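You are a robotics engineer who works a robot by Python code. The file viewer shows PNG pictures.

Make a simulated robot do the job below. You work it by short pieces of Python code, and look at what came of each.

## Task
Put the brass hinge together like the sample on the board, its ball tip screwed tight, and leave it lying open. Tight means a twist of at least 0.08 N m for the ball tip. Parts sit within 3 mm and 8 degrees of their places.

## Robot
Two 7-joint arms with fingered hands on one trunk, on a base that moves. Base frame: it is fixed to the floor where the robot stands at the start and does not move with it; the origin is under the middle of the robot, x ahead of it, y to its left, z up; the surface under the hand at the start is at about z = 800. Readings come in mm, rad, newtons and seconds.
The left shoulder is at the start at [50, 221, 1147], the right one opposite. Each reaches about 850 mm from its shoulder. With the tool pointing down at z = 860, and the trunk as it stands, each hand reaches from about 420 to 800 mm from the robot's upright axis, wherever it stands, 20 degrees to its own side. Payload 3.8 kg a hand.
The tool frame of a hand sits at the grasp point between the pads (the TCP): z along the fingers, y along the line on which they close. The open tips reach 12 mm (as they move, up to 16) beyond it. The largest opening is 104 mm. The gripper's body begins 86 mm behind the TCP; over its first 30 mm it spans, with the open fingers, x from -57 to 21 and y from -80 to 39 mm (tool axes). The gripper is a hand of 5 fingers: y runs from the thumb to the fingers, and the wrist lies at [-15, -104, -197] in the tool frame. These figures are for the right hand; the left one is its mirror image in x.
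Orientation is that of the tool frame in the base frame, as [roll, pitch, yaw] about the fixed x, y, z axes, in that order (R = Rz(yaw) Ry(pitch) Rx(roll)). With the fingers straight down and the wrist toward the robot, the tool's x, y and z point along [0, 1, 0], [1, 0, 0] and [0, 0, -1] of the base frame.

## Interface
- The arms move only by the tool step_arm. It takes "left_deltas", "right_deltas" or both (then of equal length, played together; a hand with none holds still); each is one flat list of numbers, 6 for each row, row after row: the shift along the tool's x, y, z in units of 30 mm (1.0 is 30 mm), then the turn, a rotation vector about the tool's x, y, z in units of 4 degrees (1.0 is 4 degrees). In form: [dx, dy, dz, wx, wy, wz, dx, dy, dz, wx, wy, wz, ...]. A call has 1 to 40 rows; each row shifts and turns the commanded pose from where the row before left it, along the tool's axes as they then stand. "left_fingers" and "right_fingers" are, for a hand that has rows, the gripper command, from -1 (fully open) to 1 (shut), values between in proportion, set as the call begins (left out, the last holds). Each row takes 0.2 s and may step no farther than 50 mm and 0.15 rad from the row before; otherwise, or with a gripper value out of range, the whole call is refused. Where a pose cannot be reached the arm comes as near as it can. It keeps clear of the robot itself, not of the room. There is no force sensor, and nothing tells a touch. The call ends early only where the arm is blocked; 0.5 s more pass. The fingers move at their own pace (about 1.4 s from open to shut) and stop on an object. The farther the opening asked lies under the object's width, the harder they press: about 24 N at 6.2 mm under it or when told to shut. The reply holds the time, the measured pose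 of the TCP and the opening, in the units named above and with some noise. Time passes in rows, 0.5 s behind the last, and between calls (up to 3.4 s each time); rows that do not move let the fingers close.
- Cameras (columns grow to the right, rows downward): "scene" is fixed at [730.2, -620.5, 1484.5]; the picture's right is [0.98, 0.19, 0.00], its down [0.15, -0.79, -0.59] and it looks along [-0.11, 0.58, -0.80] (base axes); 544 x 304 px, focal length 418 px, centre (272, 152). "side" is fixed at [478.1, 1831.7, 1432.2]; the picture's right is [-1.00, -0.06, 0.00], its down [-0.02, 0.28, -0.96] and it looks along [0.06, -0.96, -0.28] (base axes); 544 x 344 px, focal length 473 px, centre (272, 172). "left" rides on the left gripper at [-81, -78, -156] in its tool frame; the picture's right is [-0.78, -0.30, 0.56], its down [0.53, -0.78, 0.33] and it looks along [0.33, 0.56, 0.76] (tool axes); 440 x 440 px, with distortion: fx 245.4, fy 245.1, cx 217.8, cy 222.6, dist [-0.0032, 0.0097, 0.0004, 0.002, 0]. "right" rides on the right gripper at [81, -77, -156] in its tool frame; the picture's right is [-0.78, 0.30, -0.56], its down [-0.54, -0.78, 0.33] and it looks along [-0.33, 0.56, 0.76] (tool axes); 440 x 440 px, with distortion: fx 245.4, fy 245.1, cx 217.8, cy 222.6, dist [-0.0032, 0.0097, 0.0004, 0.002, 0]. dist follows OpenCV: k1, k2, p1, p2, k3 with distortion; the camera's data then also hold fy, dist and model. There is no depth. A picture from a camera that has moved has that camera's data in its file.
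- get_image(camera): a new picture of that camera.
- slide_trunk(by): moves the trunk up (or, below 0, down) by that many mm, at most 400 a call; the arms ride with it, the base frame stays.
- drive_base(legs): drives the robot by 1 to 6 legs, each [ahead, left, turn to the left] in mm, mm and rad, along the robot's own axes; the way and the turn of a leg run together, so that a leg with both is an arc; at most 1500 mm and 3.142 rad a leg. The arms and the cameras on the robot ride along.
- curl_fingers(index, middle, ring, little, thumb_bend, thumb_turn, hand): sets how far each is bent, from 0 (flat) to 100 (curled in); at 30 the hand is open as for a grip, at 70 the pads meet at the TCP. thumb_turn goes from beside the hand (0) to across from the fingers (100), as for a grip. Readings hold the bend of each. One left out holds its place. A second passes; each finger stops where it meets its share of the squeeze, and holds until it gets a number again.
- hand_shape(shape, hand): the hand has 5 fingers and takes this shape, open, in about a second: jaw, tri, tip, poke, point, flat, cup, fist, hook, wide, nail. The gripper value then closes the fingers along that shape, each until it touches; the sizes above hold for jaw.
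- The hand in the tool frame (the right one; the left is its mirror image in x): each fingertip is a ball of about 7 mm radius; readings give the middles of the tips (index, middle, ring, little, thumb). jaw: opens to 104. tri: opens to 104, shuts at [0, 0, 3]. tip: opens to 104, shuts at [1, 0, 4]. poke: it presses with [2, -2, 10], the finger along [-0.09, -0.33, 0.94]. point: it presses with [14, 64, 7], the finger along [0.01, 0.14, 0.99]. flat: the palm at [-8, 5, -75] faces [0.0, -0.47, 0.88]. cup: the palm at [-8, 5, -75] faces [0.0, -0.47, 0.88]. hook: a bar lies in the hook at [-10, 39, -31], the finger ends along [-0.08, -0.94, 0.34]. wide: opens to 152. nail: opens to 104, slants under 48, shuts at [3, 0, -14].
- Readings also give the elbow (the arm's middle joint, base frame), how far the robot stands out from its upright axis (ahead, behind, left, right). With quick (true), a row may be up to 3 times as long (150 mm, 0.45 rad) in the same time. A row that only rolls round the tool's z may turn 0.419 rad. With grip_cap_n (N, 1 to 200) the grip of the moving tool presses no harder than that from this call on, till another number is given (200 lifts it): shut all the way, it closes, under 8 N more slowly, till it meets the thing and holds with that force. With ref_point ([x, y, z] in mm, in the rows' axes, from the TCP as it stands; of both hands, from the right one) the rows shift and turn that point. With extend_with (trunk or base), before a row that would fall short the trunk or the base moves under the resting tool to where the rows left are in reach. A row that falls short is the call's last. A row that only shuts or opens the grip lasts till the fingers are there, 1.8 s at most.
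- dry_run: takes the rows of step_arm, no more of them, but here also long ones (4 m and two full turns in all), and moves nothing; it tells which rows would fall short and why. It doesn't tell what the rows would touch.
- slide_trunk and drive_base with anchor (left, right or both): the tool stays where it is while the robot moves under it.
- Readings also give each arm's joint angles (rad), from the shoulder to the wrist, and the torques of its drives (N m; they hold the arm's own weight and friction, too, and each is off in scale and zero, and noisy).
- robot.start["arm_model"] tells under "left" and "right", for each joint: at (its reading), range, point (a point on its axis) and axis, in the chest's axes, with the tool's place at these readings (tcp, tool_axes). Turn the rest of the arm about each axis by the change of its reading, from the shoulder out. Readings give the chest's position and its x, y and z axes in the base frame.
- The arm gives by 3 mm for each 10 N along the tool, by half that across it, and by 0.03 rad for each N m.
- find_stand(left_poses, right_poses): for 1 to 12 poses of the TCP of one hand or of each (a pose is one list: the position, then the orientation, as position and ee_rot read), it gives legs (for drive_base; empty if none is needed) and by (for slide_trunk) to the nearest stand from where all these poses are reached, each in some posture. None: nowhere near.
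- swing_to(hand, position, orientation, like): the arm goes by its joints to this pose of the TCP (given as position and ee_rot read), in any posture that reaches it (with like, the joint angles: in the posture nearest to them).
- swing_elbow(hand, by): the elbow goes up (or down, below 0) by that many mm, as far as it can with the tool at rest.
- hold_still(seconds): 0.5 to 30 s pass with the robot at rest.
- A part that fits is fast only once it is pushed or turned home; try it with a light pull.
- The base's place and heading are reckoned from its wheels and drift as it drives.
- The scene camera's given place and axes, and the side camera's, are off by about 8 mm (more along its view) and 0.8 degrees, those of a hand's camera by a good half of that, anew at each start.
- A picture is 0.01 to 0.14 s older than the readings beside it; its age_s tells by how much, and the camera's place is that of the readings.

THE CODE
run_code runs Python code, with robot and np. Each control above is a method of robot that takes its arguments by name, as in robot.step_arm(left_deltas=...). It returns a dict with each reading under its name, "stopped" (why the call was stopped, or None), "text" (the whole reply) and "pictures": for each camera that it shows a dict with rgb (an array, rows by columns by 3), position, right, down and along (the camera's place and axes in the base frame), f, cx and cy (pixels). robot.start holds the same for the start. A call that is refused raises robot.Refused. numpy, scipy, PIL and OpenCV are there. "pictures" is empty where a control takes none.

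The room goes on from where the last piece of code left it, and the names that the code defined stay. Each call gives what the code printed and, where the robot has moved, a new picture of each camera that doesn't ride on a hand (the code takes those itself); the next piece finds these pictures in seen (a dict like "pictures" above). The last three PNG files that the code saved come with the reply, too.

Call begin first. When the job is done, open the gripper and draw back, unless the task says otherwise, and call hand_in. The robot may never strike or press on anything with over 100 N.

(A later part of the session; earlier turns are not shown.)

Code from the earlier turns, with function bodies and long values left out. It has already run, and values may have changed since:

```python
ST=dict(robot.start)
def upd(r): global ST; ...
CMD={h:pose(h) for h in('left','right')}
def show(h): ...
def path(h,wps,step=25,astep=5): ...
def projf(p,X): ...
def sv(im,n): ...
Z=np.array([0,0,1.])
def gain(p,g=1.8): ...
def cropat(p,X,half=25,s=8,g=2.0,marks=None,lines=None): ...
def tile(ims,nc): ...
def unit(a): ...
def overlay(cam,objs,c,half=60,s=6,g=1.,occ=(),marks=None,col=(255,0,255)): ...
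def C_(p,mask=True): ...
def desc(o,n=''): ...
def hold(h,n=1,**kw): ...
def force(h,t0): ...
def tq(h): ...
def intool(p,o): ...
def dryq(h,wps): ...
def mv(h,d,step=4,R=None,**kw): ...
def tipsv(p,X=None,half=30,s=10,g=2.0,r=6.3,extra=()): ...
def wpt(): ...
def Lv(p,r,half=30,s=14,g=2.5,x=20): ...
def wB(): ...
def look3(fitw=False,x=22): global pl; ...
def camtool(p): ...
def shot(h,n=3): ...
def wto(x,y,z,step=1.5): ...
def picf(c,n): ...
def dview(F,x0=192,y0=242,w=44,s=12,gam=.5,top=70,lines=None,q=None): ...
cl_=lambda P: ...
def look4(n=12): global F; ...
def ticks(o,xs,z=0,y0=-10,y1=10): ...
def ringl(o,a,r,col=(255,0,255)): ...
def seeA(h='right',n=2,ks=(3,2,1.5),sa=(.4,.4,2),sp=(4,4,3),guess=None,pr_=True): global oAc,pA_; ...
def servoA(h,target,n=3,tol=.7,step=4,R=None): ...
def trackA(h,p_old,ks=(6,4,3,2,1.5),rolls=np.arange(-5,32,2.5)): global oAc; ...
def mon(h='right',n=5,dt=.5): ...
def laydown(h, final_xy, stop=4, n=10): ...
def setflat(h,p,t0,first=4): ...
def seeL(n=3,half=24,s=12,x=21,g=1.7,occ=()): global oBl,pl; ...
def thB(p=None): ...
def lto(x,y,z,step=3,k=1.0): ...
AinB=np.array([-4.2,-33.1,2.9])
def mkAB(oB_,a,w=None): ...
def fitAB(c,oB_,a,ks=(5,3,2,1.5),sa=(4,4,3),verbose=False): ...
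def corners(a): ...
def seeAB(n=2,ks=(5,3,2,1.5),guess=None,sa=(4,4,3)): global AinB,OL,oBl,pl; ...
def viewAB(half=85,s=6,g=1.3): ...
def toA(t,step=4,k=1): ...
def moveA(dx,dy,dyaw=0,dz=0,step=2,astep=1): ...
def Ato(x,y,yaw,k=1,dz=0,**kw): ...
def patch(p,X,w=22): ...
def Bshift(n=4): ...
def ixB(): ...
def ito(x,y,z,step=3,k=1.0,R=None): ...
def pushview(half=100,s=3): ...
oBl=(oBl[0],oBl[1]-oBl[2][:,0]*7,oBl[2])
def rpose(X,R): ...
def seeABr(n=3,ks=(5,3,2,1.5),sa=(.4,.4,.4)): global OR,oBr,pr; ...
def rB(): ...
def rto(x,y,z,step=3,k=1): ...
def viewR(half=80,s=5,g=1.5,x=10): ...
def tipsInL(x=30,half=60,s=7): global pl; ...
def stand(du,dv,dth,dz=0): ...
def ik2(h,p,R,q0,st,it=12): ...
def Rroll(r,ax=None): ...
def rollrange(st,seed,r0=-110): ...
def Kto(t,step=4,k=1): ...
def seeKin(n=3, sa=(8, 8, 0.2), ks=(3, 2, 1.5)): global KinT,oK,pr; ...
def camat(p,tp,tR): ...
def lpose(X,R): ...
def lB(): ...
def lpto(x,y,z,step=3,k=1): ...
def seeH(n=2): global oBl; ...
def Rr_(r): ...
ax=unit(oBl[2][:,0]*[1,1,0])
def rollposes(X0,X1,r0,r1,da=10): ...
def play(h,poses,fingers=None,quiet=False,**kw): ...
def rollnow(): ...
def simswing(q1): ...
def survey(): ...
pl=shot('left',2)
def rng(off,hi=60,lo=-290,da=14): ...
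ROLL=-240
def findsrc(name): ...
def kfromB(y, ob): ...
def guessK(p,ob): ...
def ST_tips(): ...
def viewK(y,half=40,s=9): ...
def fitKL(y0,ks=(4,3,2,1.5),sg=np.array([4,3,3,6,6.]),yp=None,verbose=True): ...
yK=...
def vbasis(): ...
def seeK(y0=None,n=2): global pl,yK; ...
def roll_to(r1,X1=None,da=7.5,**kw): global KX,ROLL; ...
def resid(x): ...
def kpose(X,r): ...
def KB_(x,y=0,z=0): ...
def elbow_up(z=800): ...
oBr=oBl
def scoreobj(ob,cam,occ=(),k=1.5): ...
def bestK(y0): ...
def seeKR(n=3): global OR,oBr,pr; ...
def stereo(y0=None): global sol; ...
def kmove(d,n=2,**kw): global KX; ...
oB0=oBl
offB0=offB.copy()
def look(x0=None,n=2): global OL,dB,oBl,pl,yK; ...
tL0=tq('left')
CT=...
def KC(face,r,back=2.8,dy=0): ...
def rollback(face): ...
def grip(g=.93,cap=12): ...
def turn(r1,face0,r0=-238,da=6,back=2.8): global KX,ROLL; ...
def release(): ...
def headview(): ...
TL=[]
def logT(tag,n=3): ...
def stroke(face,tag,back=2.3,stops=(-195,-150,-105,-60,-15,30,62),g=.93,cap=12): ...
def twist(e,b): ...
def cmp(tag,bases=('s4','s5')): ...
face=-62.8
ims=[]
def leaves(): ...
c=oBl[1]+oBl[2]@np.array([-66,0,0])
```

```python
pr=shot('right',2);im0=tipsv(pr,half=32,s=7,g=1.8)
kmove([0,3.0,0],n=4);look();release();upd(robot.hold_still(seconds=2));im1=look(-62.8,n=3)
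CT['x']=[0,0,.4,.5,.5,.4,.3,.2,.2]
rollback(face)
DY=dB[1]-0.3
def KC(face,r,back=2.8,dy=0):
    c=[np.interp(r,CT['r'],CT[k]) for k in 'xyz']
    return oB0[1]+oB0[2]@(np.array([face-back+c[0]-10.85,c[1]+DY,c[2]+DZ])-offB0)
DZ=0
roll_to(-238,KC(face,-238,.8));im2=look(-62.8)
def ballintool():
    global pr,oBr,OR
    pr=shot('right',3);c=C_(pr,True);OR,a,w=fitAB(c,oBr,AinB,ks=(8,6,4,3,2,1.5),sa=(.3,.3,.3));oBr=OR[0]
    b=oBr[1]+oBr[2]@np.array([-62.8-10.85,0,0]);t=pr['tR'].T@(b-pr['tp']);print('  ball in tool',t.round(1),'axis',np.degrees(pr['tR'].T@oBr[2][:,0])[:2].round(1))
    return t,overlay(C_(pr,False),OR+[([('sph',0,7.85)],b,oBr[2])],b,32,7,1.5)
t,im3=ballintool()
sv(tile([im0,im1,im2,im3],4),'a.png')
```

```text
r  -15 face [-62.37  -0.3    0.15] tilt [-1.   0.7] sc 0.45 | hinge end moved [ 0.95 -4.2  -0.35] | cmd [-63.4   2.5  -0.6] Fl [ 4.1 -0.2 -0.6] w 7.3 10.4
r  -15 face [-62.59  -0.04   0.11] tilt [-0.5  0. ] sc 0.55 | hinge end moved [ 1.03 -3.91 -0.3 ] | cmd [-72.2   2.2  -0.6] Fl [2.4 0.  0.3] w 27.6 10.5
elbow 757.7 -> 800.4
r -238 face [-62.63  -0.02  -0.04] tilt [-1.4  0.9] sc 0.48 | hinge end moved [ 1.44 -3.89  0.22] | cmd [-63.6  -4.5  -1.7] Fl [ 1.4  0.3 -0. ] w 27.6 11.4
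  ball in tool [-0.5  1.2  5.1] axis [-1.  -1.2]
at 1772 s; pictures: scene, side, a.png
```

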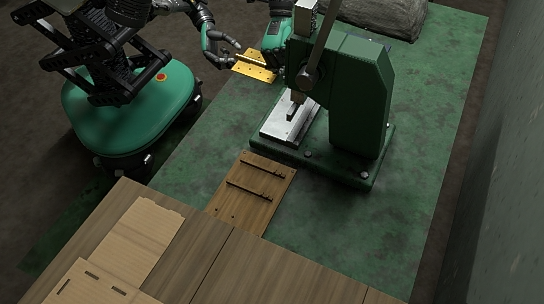

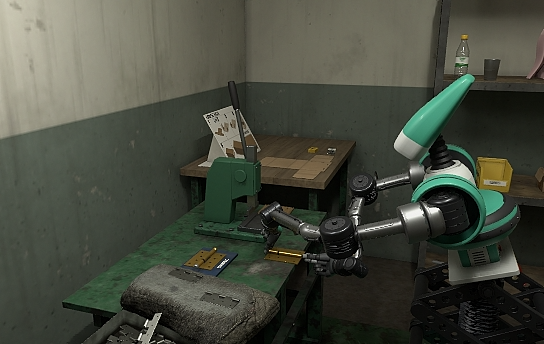

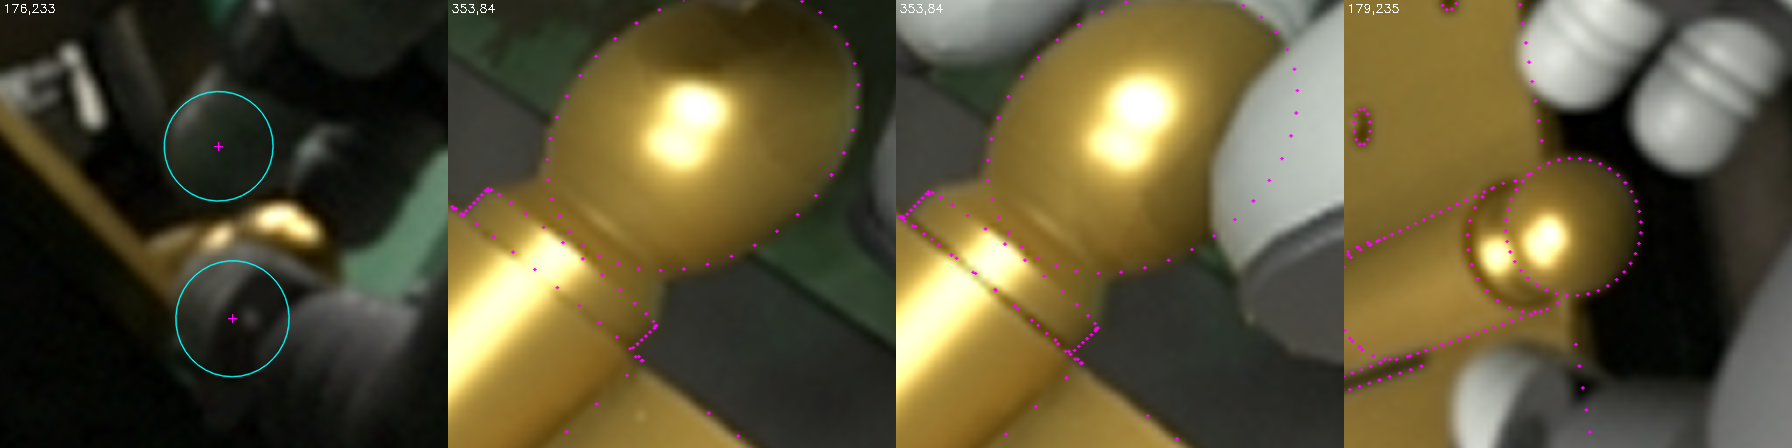

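```python
dw=CMD['right'][1]@(t-np.array([-1.3,3.0,3.6]));dBf=dw@oB0[2];print(dBf.round(1))
DY+=dBf[1];DZ+=dBf[2];BK=.8-dBf[0]
roll_to(-238,KC(face,-238,BK));t,im0=ballintool()
def grip2(g=.89):
    hold('right',3,fingers=0.69,grip_cap_n=8,quiet=True);hold('right',3,fingers=0.785,grip_cap_n=6,quiet=True);hold('right',4,fingers=g,grip_cap_n=200,quiet=True)
    print('  grip w',ST['right_width'],np.array(ST['right_fingertips'])[[0,1,4]].tolist())
grip2();ims=[im0,look()];logT('s7');t,im=ballintool();ims.append(im);dB0=dB.copy()
turn(-195,face,back=BK);ims.append(look());logT('s7');t,im=ballintool();ims.append(im)
cmp('s7');sv(tile(ims,3),'a.png')
```

```text
[1.5 1.  1.7]
  ball in tool [-0.7  2.7  3.6] axis [-1.  -1.2]
  grip w 10.9 [[8.6, 8.9, 2.9], [-8.6, 11.2, 3.9], [1.7, -9.0, 1.6]]
r -238 face [-62.46   0.04  -0.08] tilt [-0.7 -0.1] sc 0.47 | hinge end moved [ 1.43 -2.58  0.38] | cmd [-62.1  -3.5  -0. ] Fl [ 2.3  0.2 -0. ] w 10.9 11.1
      tr [14.183 -1.367  5.62  -0.713 -0.95  -0.637 -0.14 ] tl [ 0.227 -0.327  0.123] tips [[8.6, 8.9], [-8.6, 11.2], [1.7, -9.0]] ltips [[-1.1, 10.4, 2.8], [0.1, -12.6, 3.3]]
  ball in tool [-1.1  1.4  5.2] axis [-0.7 -0.7]
r -195 face [-62.39  -0.6    0.32] tilt [-1.2  0.1] sc 0.48 | hinge end moved [ 1.43 -2.48  0.27] | cmd [-61.7  -3.8   0.4] Fl [2.8 0.1 0. ] w 9.7 11.1
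      tr [14.593 -0.483  7.317  0.39  -1.367 -0.627 -0.06 ] tl [ 0.297 -0.44   0.167] tips [[8.9, 7.2], [-9.0, 11.2], [1.3, -9.8]] ltips [[-1.1, 10.4, 2.8], [0.4, -13.2, 2.9]]
  ball in tool [-4.2  1.2  6.2] axis [-0.6 -0.1]
-238 s4: F [ 2.6  0.5 -0.4] twist -0.005 (sd 0.034, dq 0.04) | s5: F [ 1.7 -0.2 -0.3] twist -0.003 (sd 0.034, dq 0.01)
-195 s4: F [1.3 0.4 0.1] twist 0.025 (sd 0.035, dq 0.01) | s5: F [ 1.8 -0.2  0.5] twist 0.028 (sd 0.035, dq 0.04)
at 1784 s; pictures: scene, side, a.png
```

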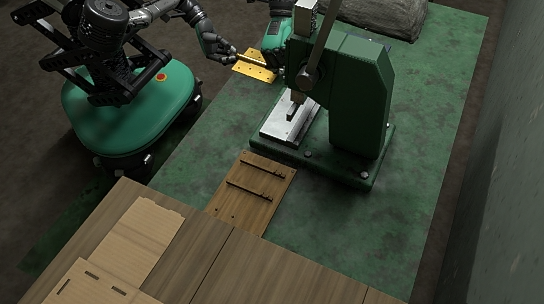

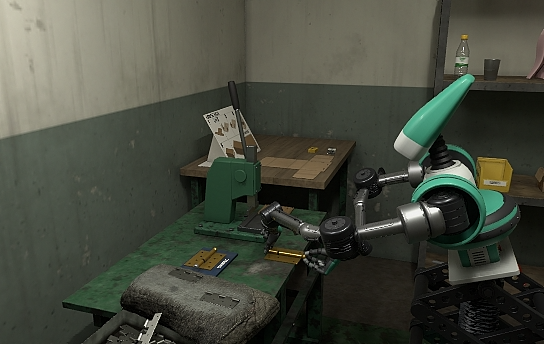

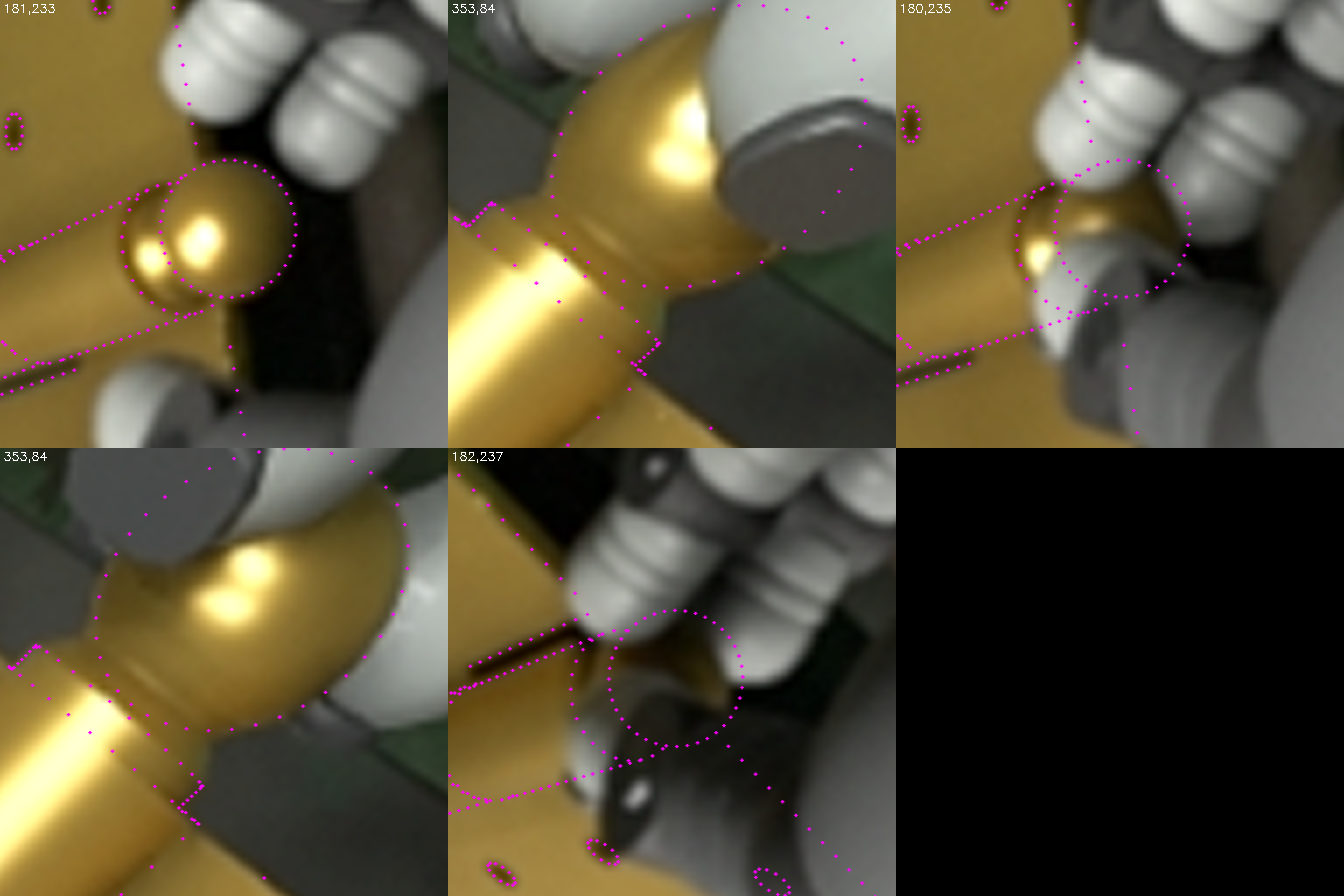

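```python
release();kmove([-6,0,0],n=2)
from scipy.ndimage import map_coordinates
def gapw(n=6,tag=''):
    im=look(-62.8,n=n);cam=C_(pl,False);e1,e2=vbasis();xs=np.arange(-65,-60.5,.05);prof=[]
    G=(pl['rgb'].astype(float)[...,:2].mean(2)/255)**2.2
    for a in np.radians([-50,-40,-30,25,35,45]):
        P=np.array([oBl[1]+oBl[2]@(np.array([x,0,0])+7.2*(np.cos(a)*e2+np.sin(a)*e1)) for x in xs]);uv=projf(cam,P)
        v=map_coordinates(G,[uv[:,1],uv[:,0]],order=3);k=np.argmin(np.where(abs(xs+63)<1,v,9));x0=xs[k]
        l=np.interp(x0-.9,xs,v);r=np.interp(x0+.9,xs,v);m=abs(xs-x0)<.9;base=l+(r-l)*(xs[m]-x0+.9)/1.8
        prof.append(((1-v[m]/base).sum()*.05))
    print(tag,'dark gap mm',np.round(prof,2),'mean %.3f'%np.median(prof))
    return cropat(pl,oBl[1]+oBl[2]@np.array([-65,0,0]),20,11,1.1)
ims=[gapw(tag='rest')]
mv('left',-ax*2,step=.7);ims.append(gapw(tag='push 2'))
mv('left',-ax*1.5,step=.7);ims.append(gapw(tag='push 3.5'))
sv(tile(ims,3),'a.png')
```

```text
r -195 face [-62.79   0.04   0.03] tilt [-1.4  0.6] sc 0.57 | hinge end moved [ 1.5  -2.39  0.22] | cmd [-76.5  -4.    0.4] Fl [2.3 0.5 0.6] w 29.7 11.1
rest dark gap mm [0.25 0.32 0.45 0.28 0.34 0.25] mean 0.300
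r -195 face [-63.51   0.    -0.13] tilt [0.3 0.1] sc 0.60 | hinge end moved [ 2.33 -2.71  0.28] | cmd [-76.5  -4.    0.4] Fl [ 4.  -0.1  1.4] w 29.7 11.1
push 2 dark gap mm [0.75 0.81 0.83 0.88 0.84 0.7 ] mean 0.820
r -195 face [-63.51  -0.09  -0.12] tilt [0.1 0.1] sc 0.60 | hinge end moved [ 2.52 -1.99  0.37] | cmd [-76.5  -4.    0.4] Fl [4.5 0.4 1.6] w 29.7 11.1
push 3.5 dark gap mm [0.72 0.81 0.85 0.85 0.77 0.72] mean 0.791
at 1792 s; pictures: scene, side, a.png
```

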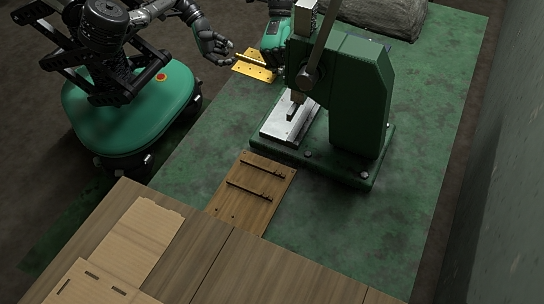

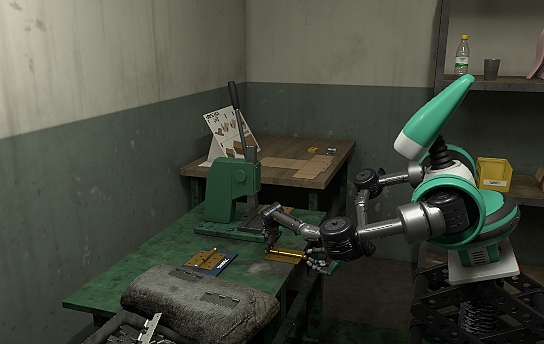

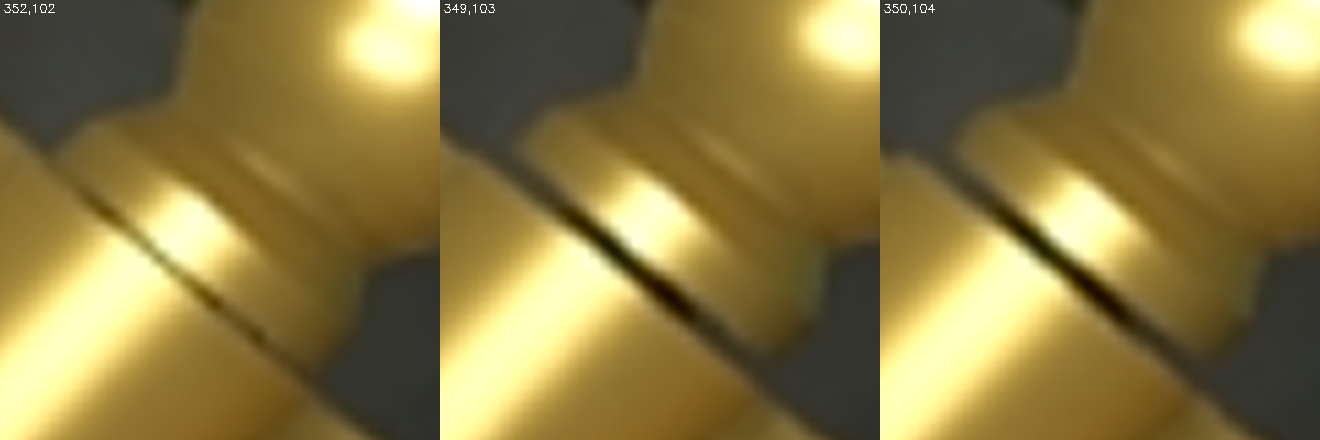

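```python
roll_to(-248,da=8);roll_to(-238,da=4)
face=-63.5
DY+=0.5;BK=1.5
roll_to(-238,KC(face,-238,BK))
def ballintool(x=None):
    global pr,oBr,OR
    pr=shot('right',3);c=C_(pr,True);OR,a,w=fitAB(c,oBr,AinB,ks=(8,6,4,3,2,1.5),sa=(.3,.3,.3));oBr=OR[0]
    b=oBr[1]+oBr[2]@np.array([(yK[0] if x is None else x)-10.85,0,0]);t=pr['tR'].T@(b-pr['tp']);print('  ball in tool',t.round(1),'axis',np.degrees(pr['tR'].T@oBr[2][:,0])[:2].round(1))
    return t,overlay(C_(pr,False),OR+[([('sph',0,7.85)],b,oBr[2])],b,32,7,1.5)
def centre(target=(-1.3,3.0,1.5),it=2):
    global DY,DZ,BK
    for k in range(it+1):
        t,im=ballintool(face);d=(CMD['right'][1]@(t-np.array(target)))@oB0[2]
        if np.abs(d).max()<.6 or k==it: return im
        DY+=d[1];DZ+=d[2];BK-=d[0];roll_to(ROLL,KC(face,ROLL,BK))
im0=centre();print(DY,DZ,BK);im1=look(-63.5)
grip(.9,14);im2=look();t,im3=ballintool();logT('s8')
sv(tile([im0,im1,im2,im3],4),'a.png')
```

```text
ball in tool [-1.5  1.3  4.6] axis [-0.6 -0.6]
  ball in tool [-1.9  2.5  1.3] axis [-0.6 -0.6]
  ball in tool [-1.4  4.1  2.2] axis [-0.6 -0.6]
-0.29280003992156955 2.1490483024525457 -1.4431830144139055
r -238 face [-63.5    0.04  -0.22] tilt [-0.2 -0.3] sc 0.49 | hinge end moved [ 2.59 -1.9   0.32] | cmd [-62.1  -0.6   0.4] Fl [4.1 0.5 1.6] w 29.7 11.1
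  grip w 13.0 [[8.7, 11.8, 2.6], [-8.7, 13.0, 3.5], [1.4, -10.3, 1.7]]
r -238 face [-63.47  -0.09  -0.04] tilt [-0.2 -0.1] sc 0.54 | hinge end moved [ 2.55 -1.09  0.27] | cmd [-62.1  -0.6   0.4] Fl [3.5 0.6 2. ] w 12.8 11.1
  ball in tool [-1.9  2.9  2.1] axis [-0.3 -0.1]
      tr [13.417 -2.16   5.663  0.29  -0.757 -0.903 -0.07 ] tl [ 0.363 -0.657  0.23 ] tips [[8.7, 11.8], [-8.7, 13.0], [1.4, -10.3]] ltips [[-1.1, 10.4, 2.8], [0.8, -13.9, 2.8]]
at 1806 s; pictures: scene, side, a.png
```

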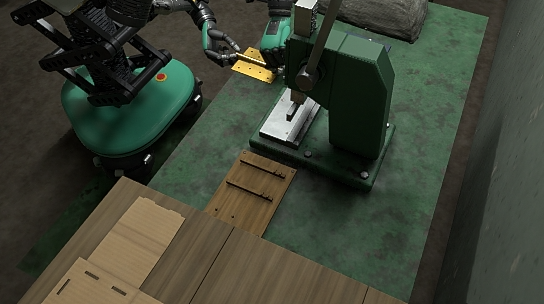

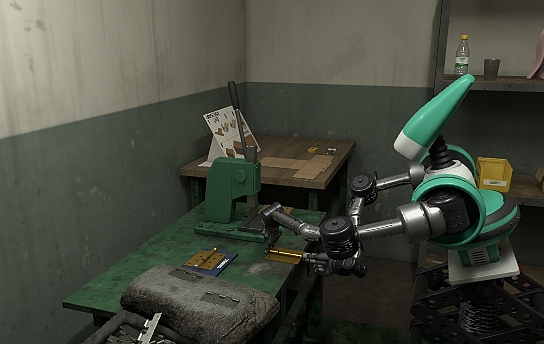

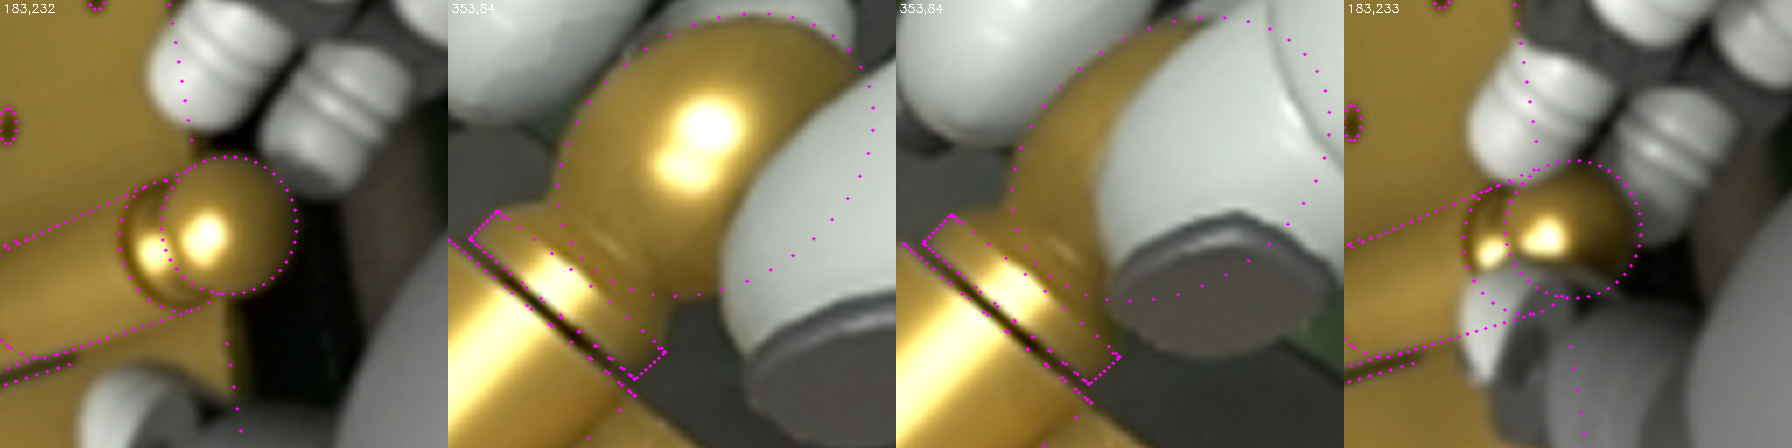

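```python
ims=[];dB0=dB.copy()
def step(r1,tag):
    turn(r1,face,back=BK);im=gapw(n=3,tag='    ');logT(tag);e=TL[-1];o=[]
    for b in TL:
        if b['tag'] in('s4','s5') and b['r']==e['r']:
            x,sd,dq=twist(e,b);o.append('%s F %s twist %.3f dq %.2f'%(b['tag'],x[:3].round(1),x[3],dq))
    print('      ',' | '.join(o));return cropat(pl,oB0[1]+oB0[2]@np.array([-70,0,0]),32,7,1.1)
for r1 in (-195,-150,-105):
    ims.append(step(r1,'s8'))
    if np.abs(dB-dB0).max()>2.5: print('check');break
t,im=ballintool() if ROLL<-140 else (None,tipsv(shot('right',2),half=32,s=7));ims.append(im)
sv(tile(ims,4),'a.png')
```

```text
r -195 face [-63.42  -0.01  -0.02] tilt [-0.4 -0.1] sc 0.55 | hinge end moved [ 2.66 -0.55  0.19] | cmd [-61.6  -0.9   0.8] Fl [4.1 0.1 1.6] w 11.3 11.2
     dark gap mm [0.65 0.68 0.8  0.83 0.79 0.74] mean 0.764
      tr [14.007 -1.22   7.02   0.943 -1.15  -0.523 -0.013] tl [ 0.39  -0.753  0.25 ] tips [[8.2, 8.8], [-8.0, 13.6], [0.4, -9.2]] ltips [[-0.5, 10.4, 5.3], [0.3, -12.5, 2.5]]
       s4 F [-0.6  0.7 -0.2] twist 0.065 dq 0.02 | s5 F [-0.1  0.   0.2] twist 0.068 dq 0.04
r -150 face [-63.37  -0.44   0.47] tilt [-0.1  0. ] sc 0.49 | hinge end moved [2.34 3.07 2.26] | cmd [-61.4  -0.5   1.2] Fl [3.9 0.8 2.3] w 9.2 11.5
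     dark gap mm [0.81 0.77 0.79 0.73 0.79 0.72] mean 0.781
      tr [13.26  -1.223  7.893  3.453 -1.447 -0.117 -0.087] tl [ 0.363 -0.73   0.263] tips [[8.1, 9.1], [-7.8, 14.1], [-0.4, -8.9]] ltips [[-1.1, 11.1, 3.1], [-1.6, -13.0, 3.0]]
       s4 F [-2.4  0.5  2.6] twist 0.012 dq 0.02 | s5 F [-2.   0.3  2.5] twist 0.016 dq 0.02
check
  ball in tool [-10.9   0.6   2.2] axis [2.5 0.3]
at 1815 s; pictures: scene, side, a.png
```

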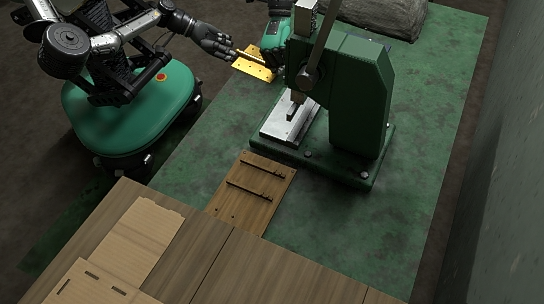

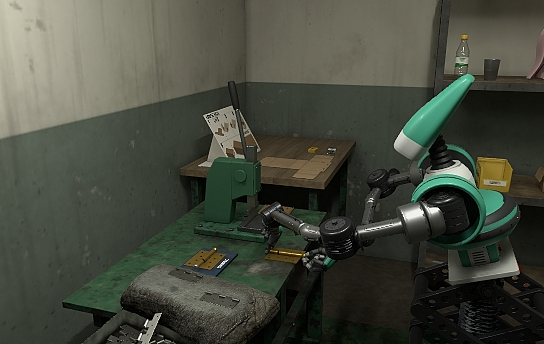

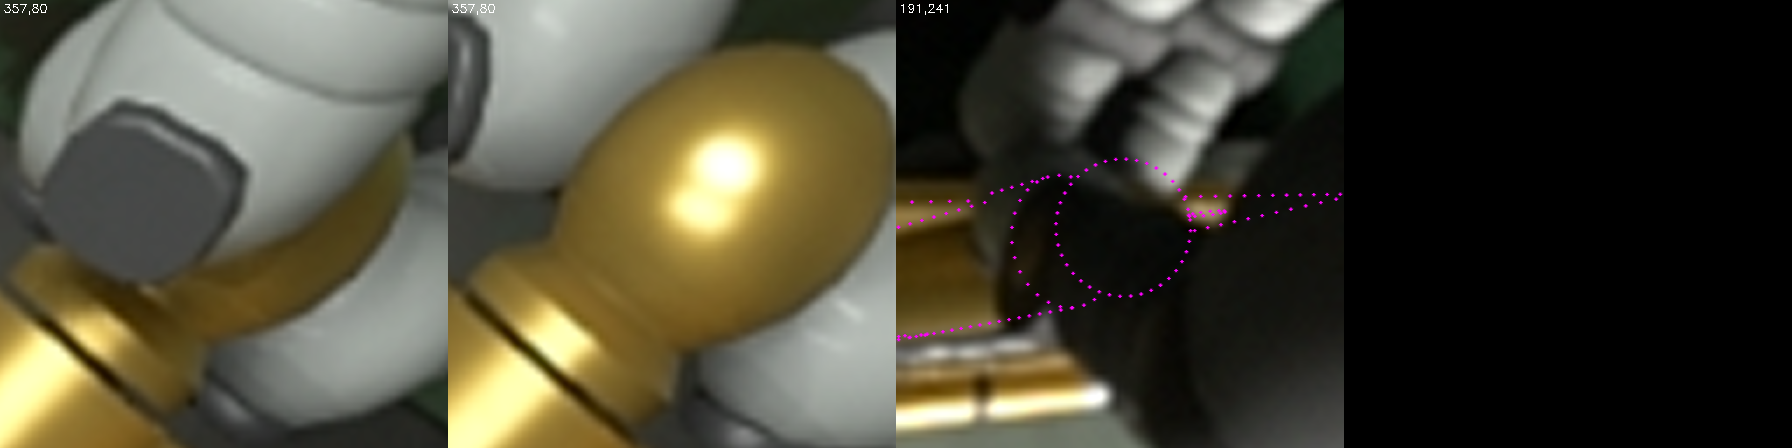

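```python
kmove([0,-1.5,-3],n=4);look()
hold('right',5,fingers=0.72,grip_cap_n=8,quiet=True);hold('right',3,fingers=0.35,quiet=True);look();kmove([-25,0,0],n=6)
im0=gapw(tag='after s8')
r=upd(robot.hand_shape(shape='tip',hand='right'));print(ST['right_width'],ST['right_fingertips'],ST['right_shape'])
hold('right',6,fingers=0.45,grip_cap_n=200,quiet=True);print(ST['right_width'],ST['right_fingertips'])
sv(tile([im0,gain(pl,1.3)['rgb']],2),'a.png')
```

```text
r -150 face [-63.22   0.22  -0.13] tilt [-0.5  0.9] sc 0.34 | hinge end moved [2.02 4.   4.24] | cmd [-61.4  -2.   -1.8] Fl [2.8 0.6 2.5] w 4.9 11.7
r -150 face [-63.35   0.34  -0.6 ] tilt [-1.8  0.5] sc 0.67 | hinge end moved [1.9  5.97 1.58] | cmd [-61.4  -2.   -1.8] Fl [1.9 0.5 1.8] w 33.4 11.8
r -150 face [-63.39  -0.27  -0.11] tilt [-0.7 -0.1] sc 0.61 | hinge end moved [2.21 5.54 0.44] | cmd [-86.4  -1.   -1.3] Fl [1.3 0.4 1.7] w 33.4 11.1
after s8 dark gap mm [0.86 0.81 0.82 0.9  0.84 0.83] mean 0.837
91.9 [[0.0, 57.8, 1.9], [-8.4, -3.8, -43.8], [-23.7, -7.5, -55.8], [-36.3, -7.9, -61.6], [-0.3, -59.1, 1.8]] tip
28.8 [[-0.4, 21.0, 4.4], [-8.7, -3.7, -46.5], [-25.0, -7.0, -56.0], [-37.8, -7.7, -61.8], [-0.1, -23.3, 2.5]]
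at 1826 s; pictures: scene, side, a.png
```

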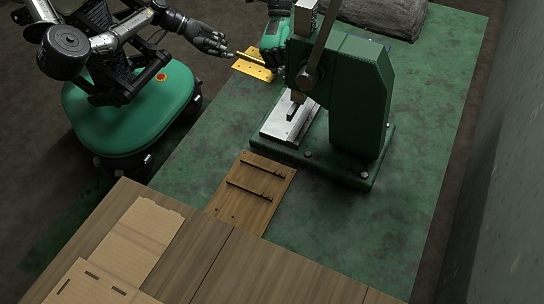

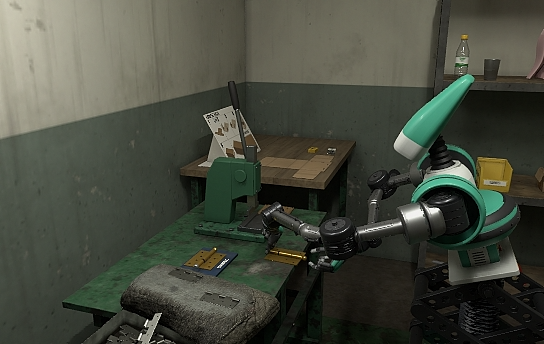

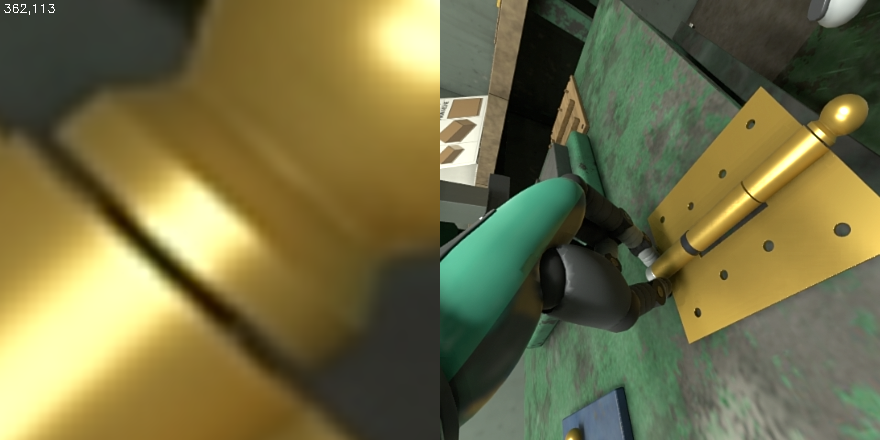

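```python
BinL=intool(pl,oBl);seeH(3);print(lB().round(1))
T_=pl['tp']+pl['tips']@pl['tR'].T
c=oBl[1]+oBl[2]@np.array([66,0,0])
mP3=[('cyl',62.8,70.5,7.9,'s01',6)]
sv(tile([tipsv(pl,c,half=28,s=16,g=2.2),overlay(C_(pl,False),list(OL)+[(mP3,oBl[1],oBl[2])],c,28,16,2.2)],2),'a.png')
print(force('left',tL0))
```

```text
B p [441.28 386.38 677.9 ] yaw -4.10 pitch 0.04 roll -0.32
  A in B [ 0.51 -0.16  0.76] washer [23.89 -0.34] | lead corners: washer end [21.    8.06] B2 end [-26.04   7.44]
  tcp in A [64.7 -2.   4.6] tips [[64.9, -12.8, 1.9], [51.4, 0.2, 62.8], [64.8, 11.0, 2.4]] w 11.8
[66.4 -0.5  1.4]
[0.847 0.645 1.291]
at 1827 s; pictures: scene, side, a.png
```

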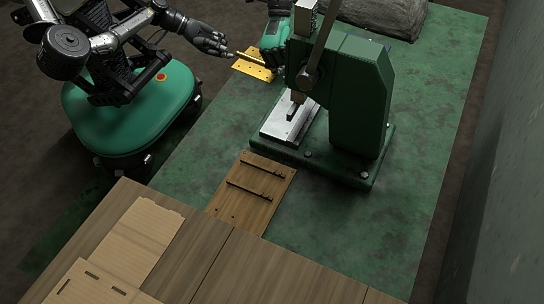

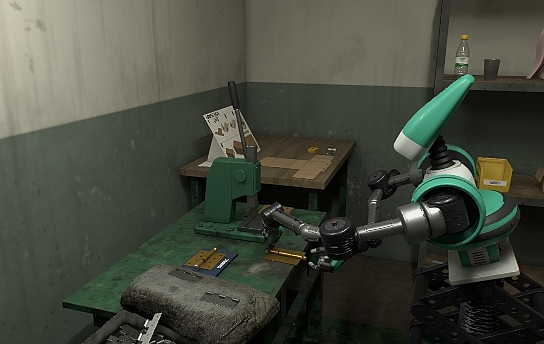

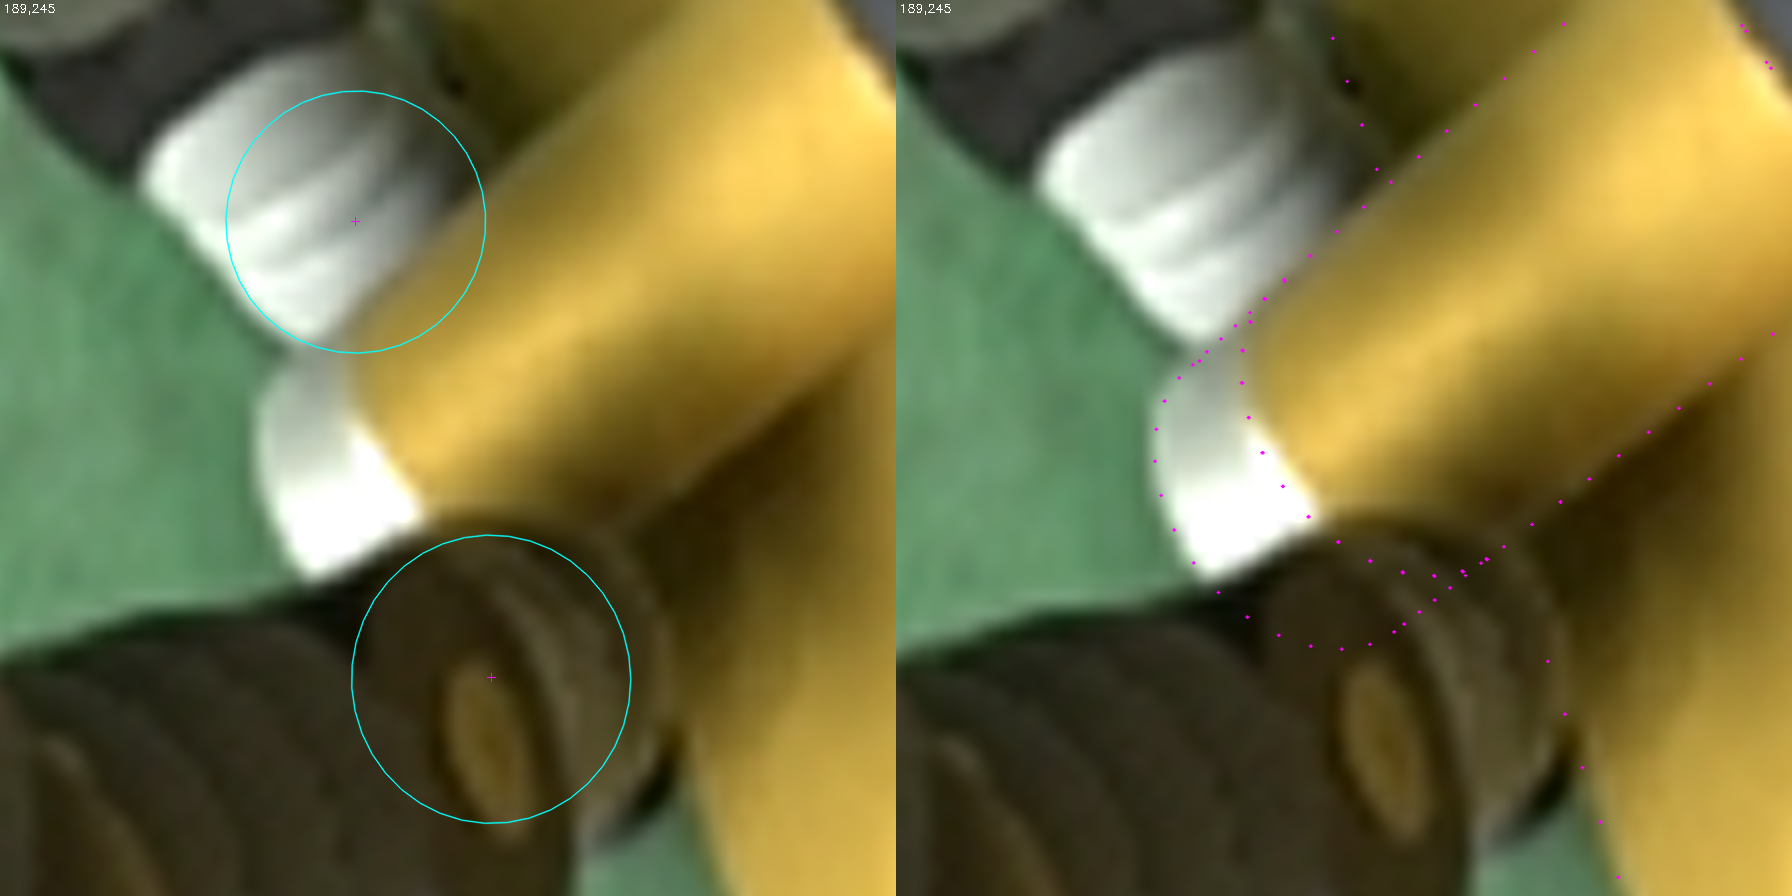

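```python
hold('left',2,fingers=1,grip_cap_n=3,quiet=True);hold('left',3,fingers=0.55,quiet=True);hold('left',1,grip_cap_n=200,quiet=True)
mv('left',Z*3,step=1.5);seeAB(n=2,sa=(.3,.3,.3));print(lB().round(1),force('left',tL0).round(1))
lpto(68.3,0,4,step=2);seeAB(n=2,sa=(.3,.3,.3));print(lB().round(1),force('left',tL0).round(1))
lpto(68.3,0,1.3,step=1.5);seeAB(n=2,sa=(.3,.3,.3));print(lB().round(1),force('left',tL0).round(1))
c=oBl[1]+oBl[2]@np.array([66,0,0]);sv(tipsv(pl,c,half=36,s=12,g=2.2),'a.png')
```

```text
B p [441.57 386.39 676.81] yaw -4.95 pitch 0.08 roll -0.30
  A in B [ 0.55 -0.11  0.84] washer [23.86 -0.2 ] | lead corners: washer end [21.03  8.14] B2 end [-26.01   7.46]
  tcp in A [64.8  0.1  4.9] tips [[66.1, -16.4, 0.5], [55.1, 2.9, 53.3], [65.0, 17.6, 2.7]] w 21.6
[66.4  1.7  1.7] [ 0.4  0.2 -3.6]
  B p [439.76 385.82 676.92] yaw -4.86 pitch 0.02 roll -0.40
  A in B [ 0.49 -0.1   0.86] washer [23.89 -0.17] | lead corners: washer end [20.97  8.15] B2 end [-26.08   7.45]
  tcp in A [66.2 -1.5  7.1] tips [[68.0, -20.5, 3.0], [56.7, 1.5, 53.5], [66.8, 18.3, 5.0]] w 21.4
[67.8  0.2  3.9] [ 0.9 -0.1 -7.6]
  B p [440.47 386.91 677.44] yaw -5.09 pitch 0.03 roll -0.38
  A in B [ 0.49 -0.12  0.87] washer [23.89 -0.21] | lead corners: washer end [20.97  8.14] B2 end [-26.08   7.42]
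  tcp in A [66.9 -1.3  5.2] tips [[68.7, -20.3, 1.1], [57.5, 1.7, 51.6], [67.5, 18.5, 3.1]] w 20.7
[68.6  0.4  2.1] [ 0.8  0.2 -6.3]
at 1834 s; pictures: scene, side, a.png
```

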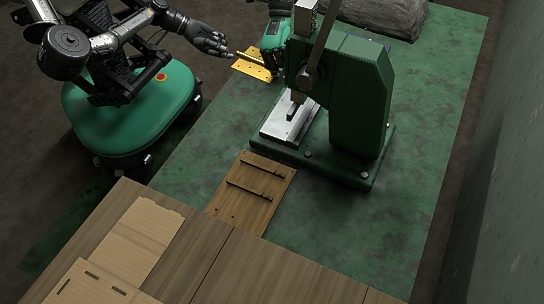

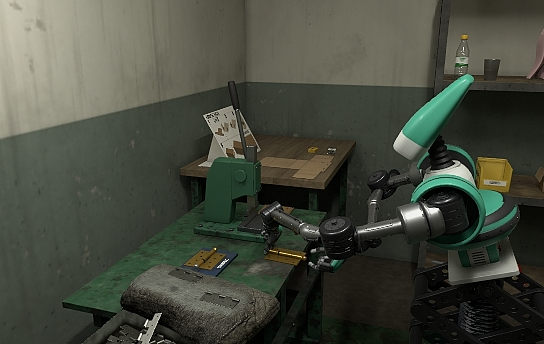

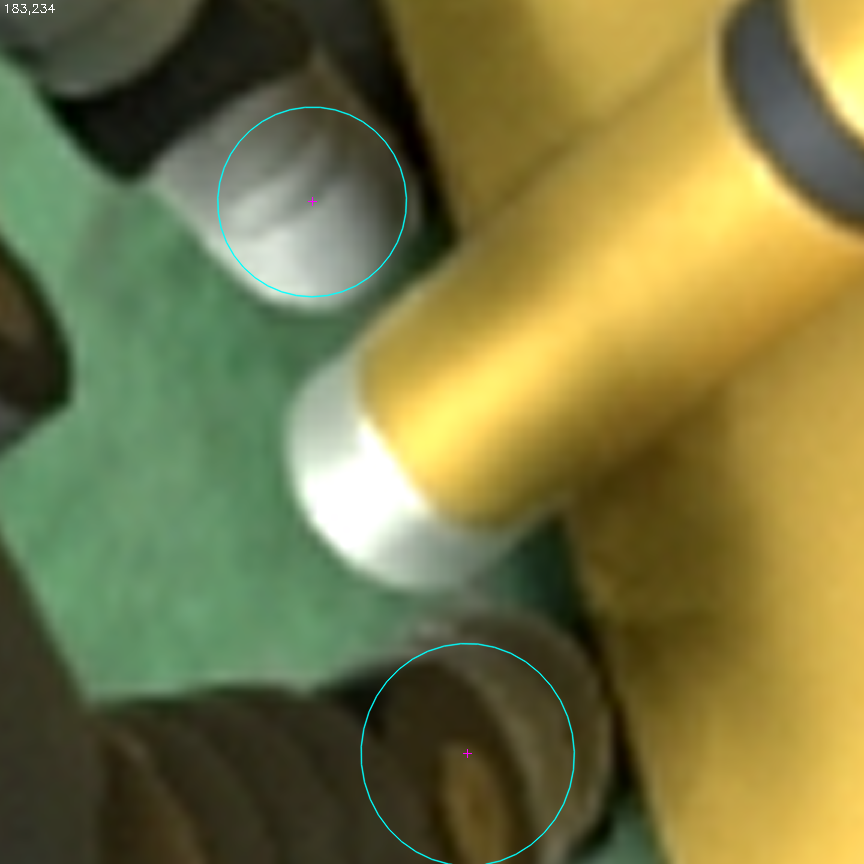

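```python
mv('left',-Z*1.5,step=1)
hold('left',1,fingers=1,grip_cap_n=5,quiet=True);hold('left',3,quiet=True);hold('left',3,fingers=1,grip_cap_n=12,quiet=True);seeAB(n=2,sa=(.3,.3,.3));print(lB().round(1),force('left',tL0).round(1))
hold('left',4,fingers=1,grip_cap_n=24,quiet=True);upd(robot.hold_still(seconds=2));seeAB(n=3,sa=(.3,.3,.3));print(lB().round(1),force('left',tL0).round(1))
c=oBl[1]+oBl[2]@np.array([66,0,0]);sv(tile([tipsv(pl,c,half=36,s=10,g=2.2),viewAB(180,2)],2),'a.png')
```

```text
B p [441.05 386.36 677.41] yaw -5.09 pitch 0.05 roll -0.31
  A in B [ 0.52 -0.11  0.85] washer [23.88 -0.15] | lead corners: washer end [21.    8.15] B2 end [-26.04   7.45]
  tcp in A [67.2 -2.4  5.2] tips [[68.9, -13.4, 1.1], [54.6, -1.4, 62.5], [68.6, 11.5, 2.2]] w 9.6
[68.9 -0.7  2. ] [ 1.8 -0.8 -4.1]
  B p [441.04 386.41 677.39] yaw -5.10 pitch 0.07 roll -0.30
  A in B [ 0.51 -0.12  0.85] washer [23.87 -0.04] | lead corners: washer end [20.99  8.14] B2 end [-26.06   7.44]
  tcp in A [67.3 -2.1  5.5] tips [[69.0, -13.2, 1.3], [54.7, -1.2, 62.7], [67.8, 10.9, 2.7]] w 7.4
[69.  -0.5  2.3] [ 1.8 -0.1 -3.3]
at 1842 s; pictures: scene, side, a.png
```

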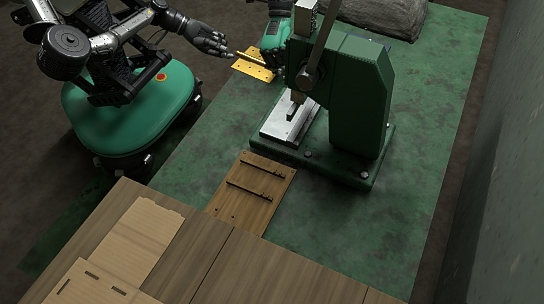

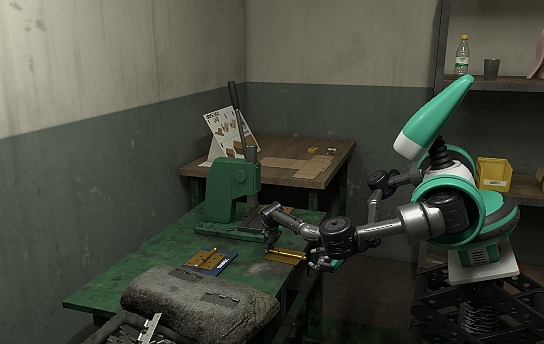

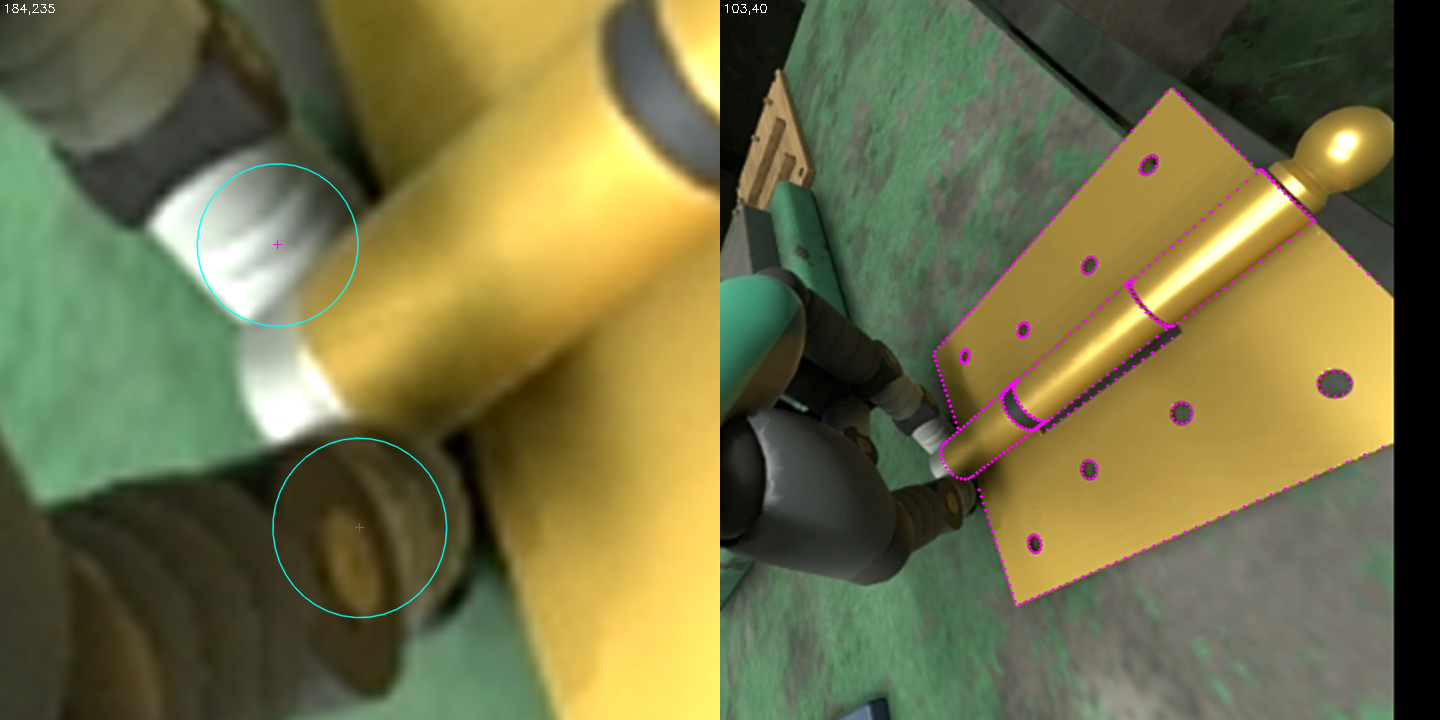

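```python
oB0=oBl;BinL=intool(pl,oBl);ax=unit(oBl[2][:,0]*[1,1,0]);R00=np.array([np.cross(Z,ax),Z,ax]).T;tL0=tq('left')
tK=np.array([.3,-.8,3.0]);face=-63.5;PITCH=0.
CT={'r':[-250,-238,-195,-150],'x':[0,0,.4,.5],'y':[0,0,-.2,0],'z':[0,0,.3,.6]}
DY,DZ,BK=0,0,0
X=KC(face-20,-238,0)
ps=path('right',[kpose(X,ROLL)],step=4,astep=2);assert dryq('right',ps)=='ok';play('right',ps,quiet=True);KX=X
roll_to(-170);e=ST['right_elbow'][2];print(e)
if e>950: upd(robot.swing_elbow(hand='right',by=float(935-e)))
for lo in (-248,-244,-240,-236):
    if dryq('right',rollposes(KX,KX,ROLL,lo,da=8))=='ok': break
print(lo);roll_to(lo,da=8);R0_=lo+10;roll_to(R0_,da=4);show('right')
roll_to(R0_,KC(face-5,R0_,0));yK[0]=-63.5
t,im=ballintool(face);print(ST['right_fingertips'])
sv(tile([im,tipsv(pr,half=32,s=7,g=1.5),look(-63.5)],3),'a.png')
```

```text
862.3
-248
right pos [431.4 292.  675.2] err [-2.677  0.9   -0.109] aerr [-0.185 -0.216 -0.115] w 28.8 q [ 1.78  -0.202 -2.272  1.541  0.749 -1.99  -1.641] t 1847.8
  ball in tool [ 1.1 -2.9  7.5] axis [-0.5  0.6]
[[-0.4, 21.0, 4.4], [-8.7, -3.7, -46.5], [-25.0, -7.0, -56.0], [-37.8, -7.7, -61.8], [-0.1, -23.3, 2.5]]
r -238 face [-63.49  -0.24   0.14] tilt [-0.6  0.2] sc 0.61 | hinge end moved [-0.05 -0.22 -0.11] | cmd [-68.5  -0.   -0. ] Fl [-0.   0.   0.1] w 28.8 7.4
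at 1850 s; pictures: scene, side, a.png
```

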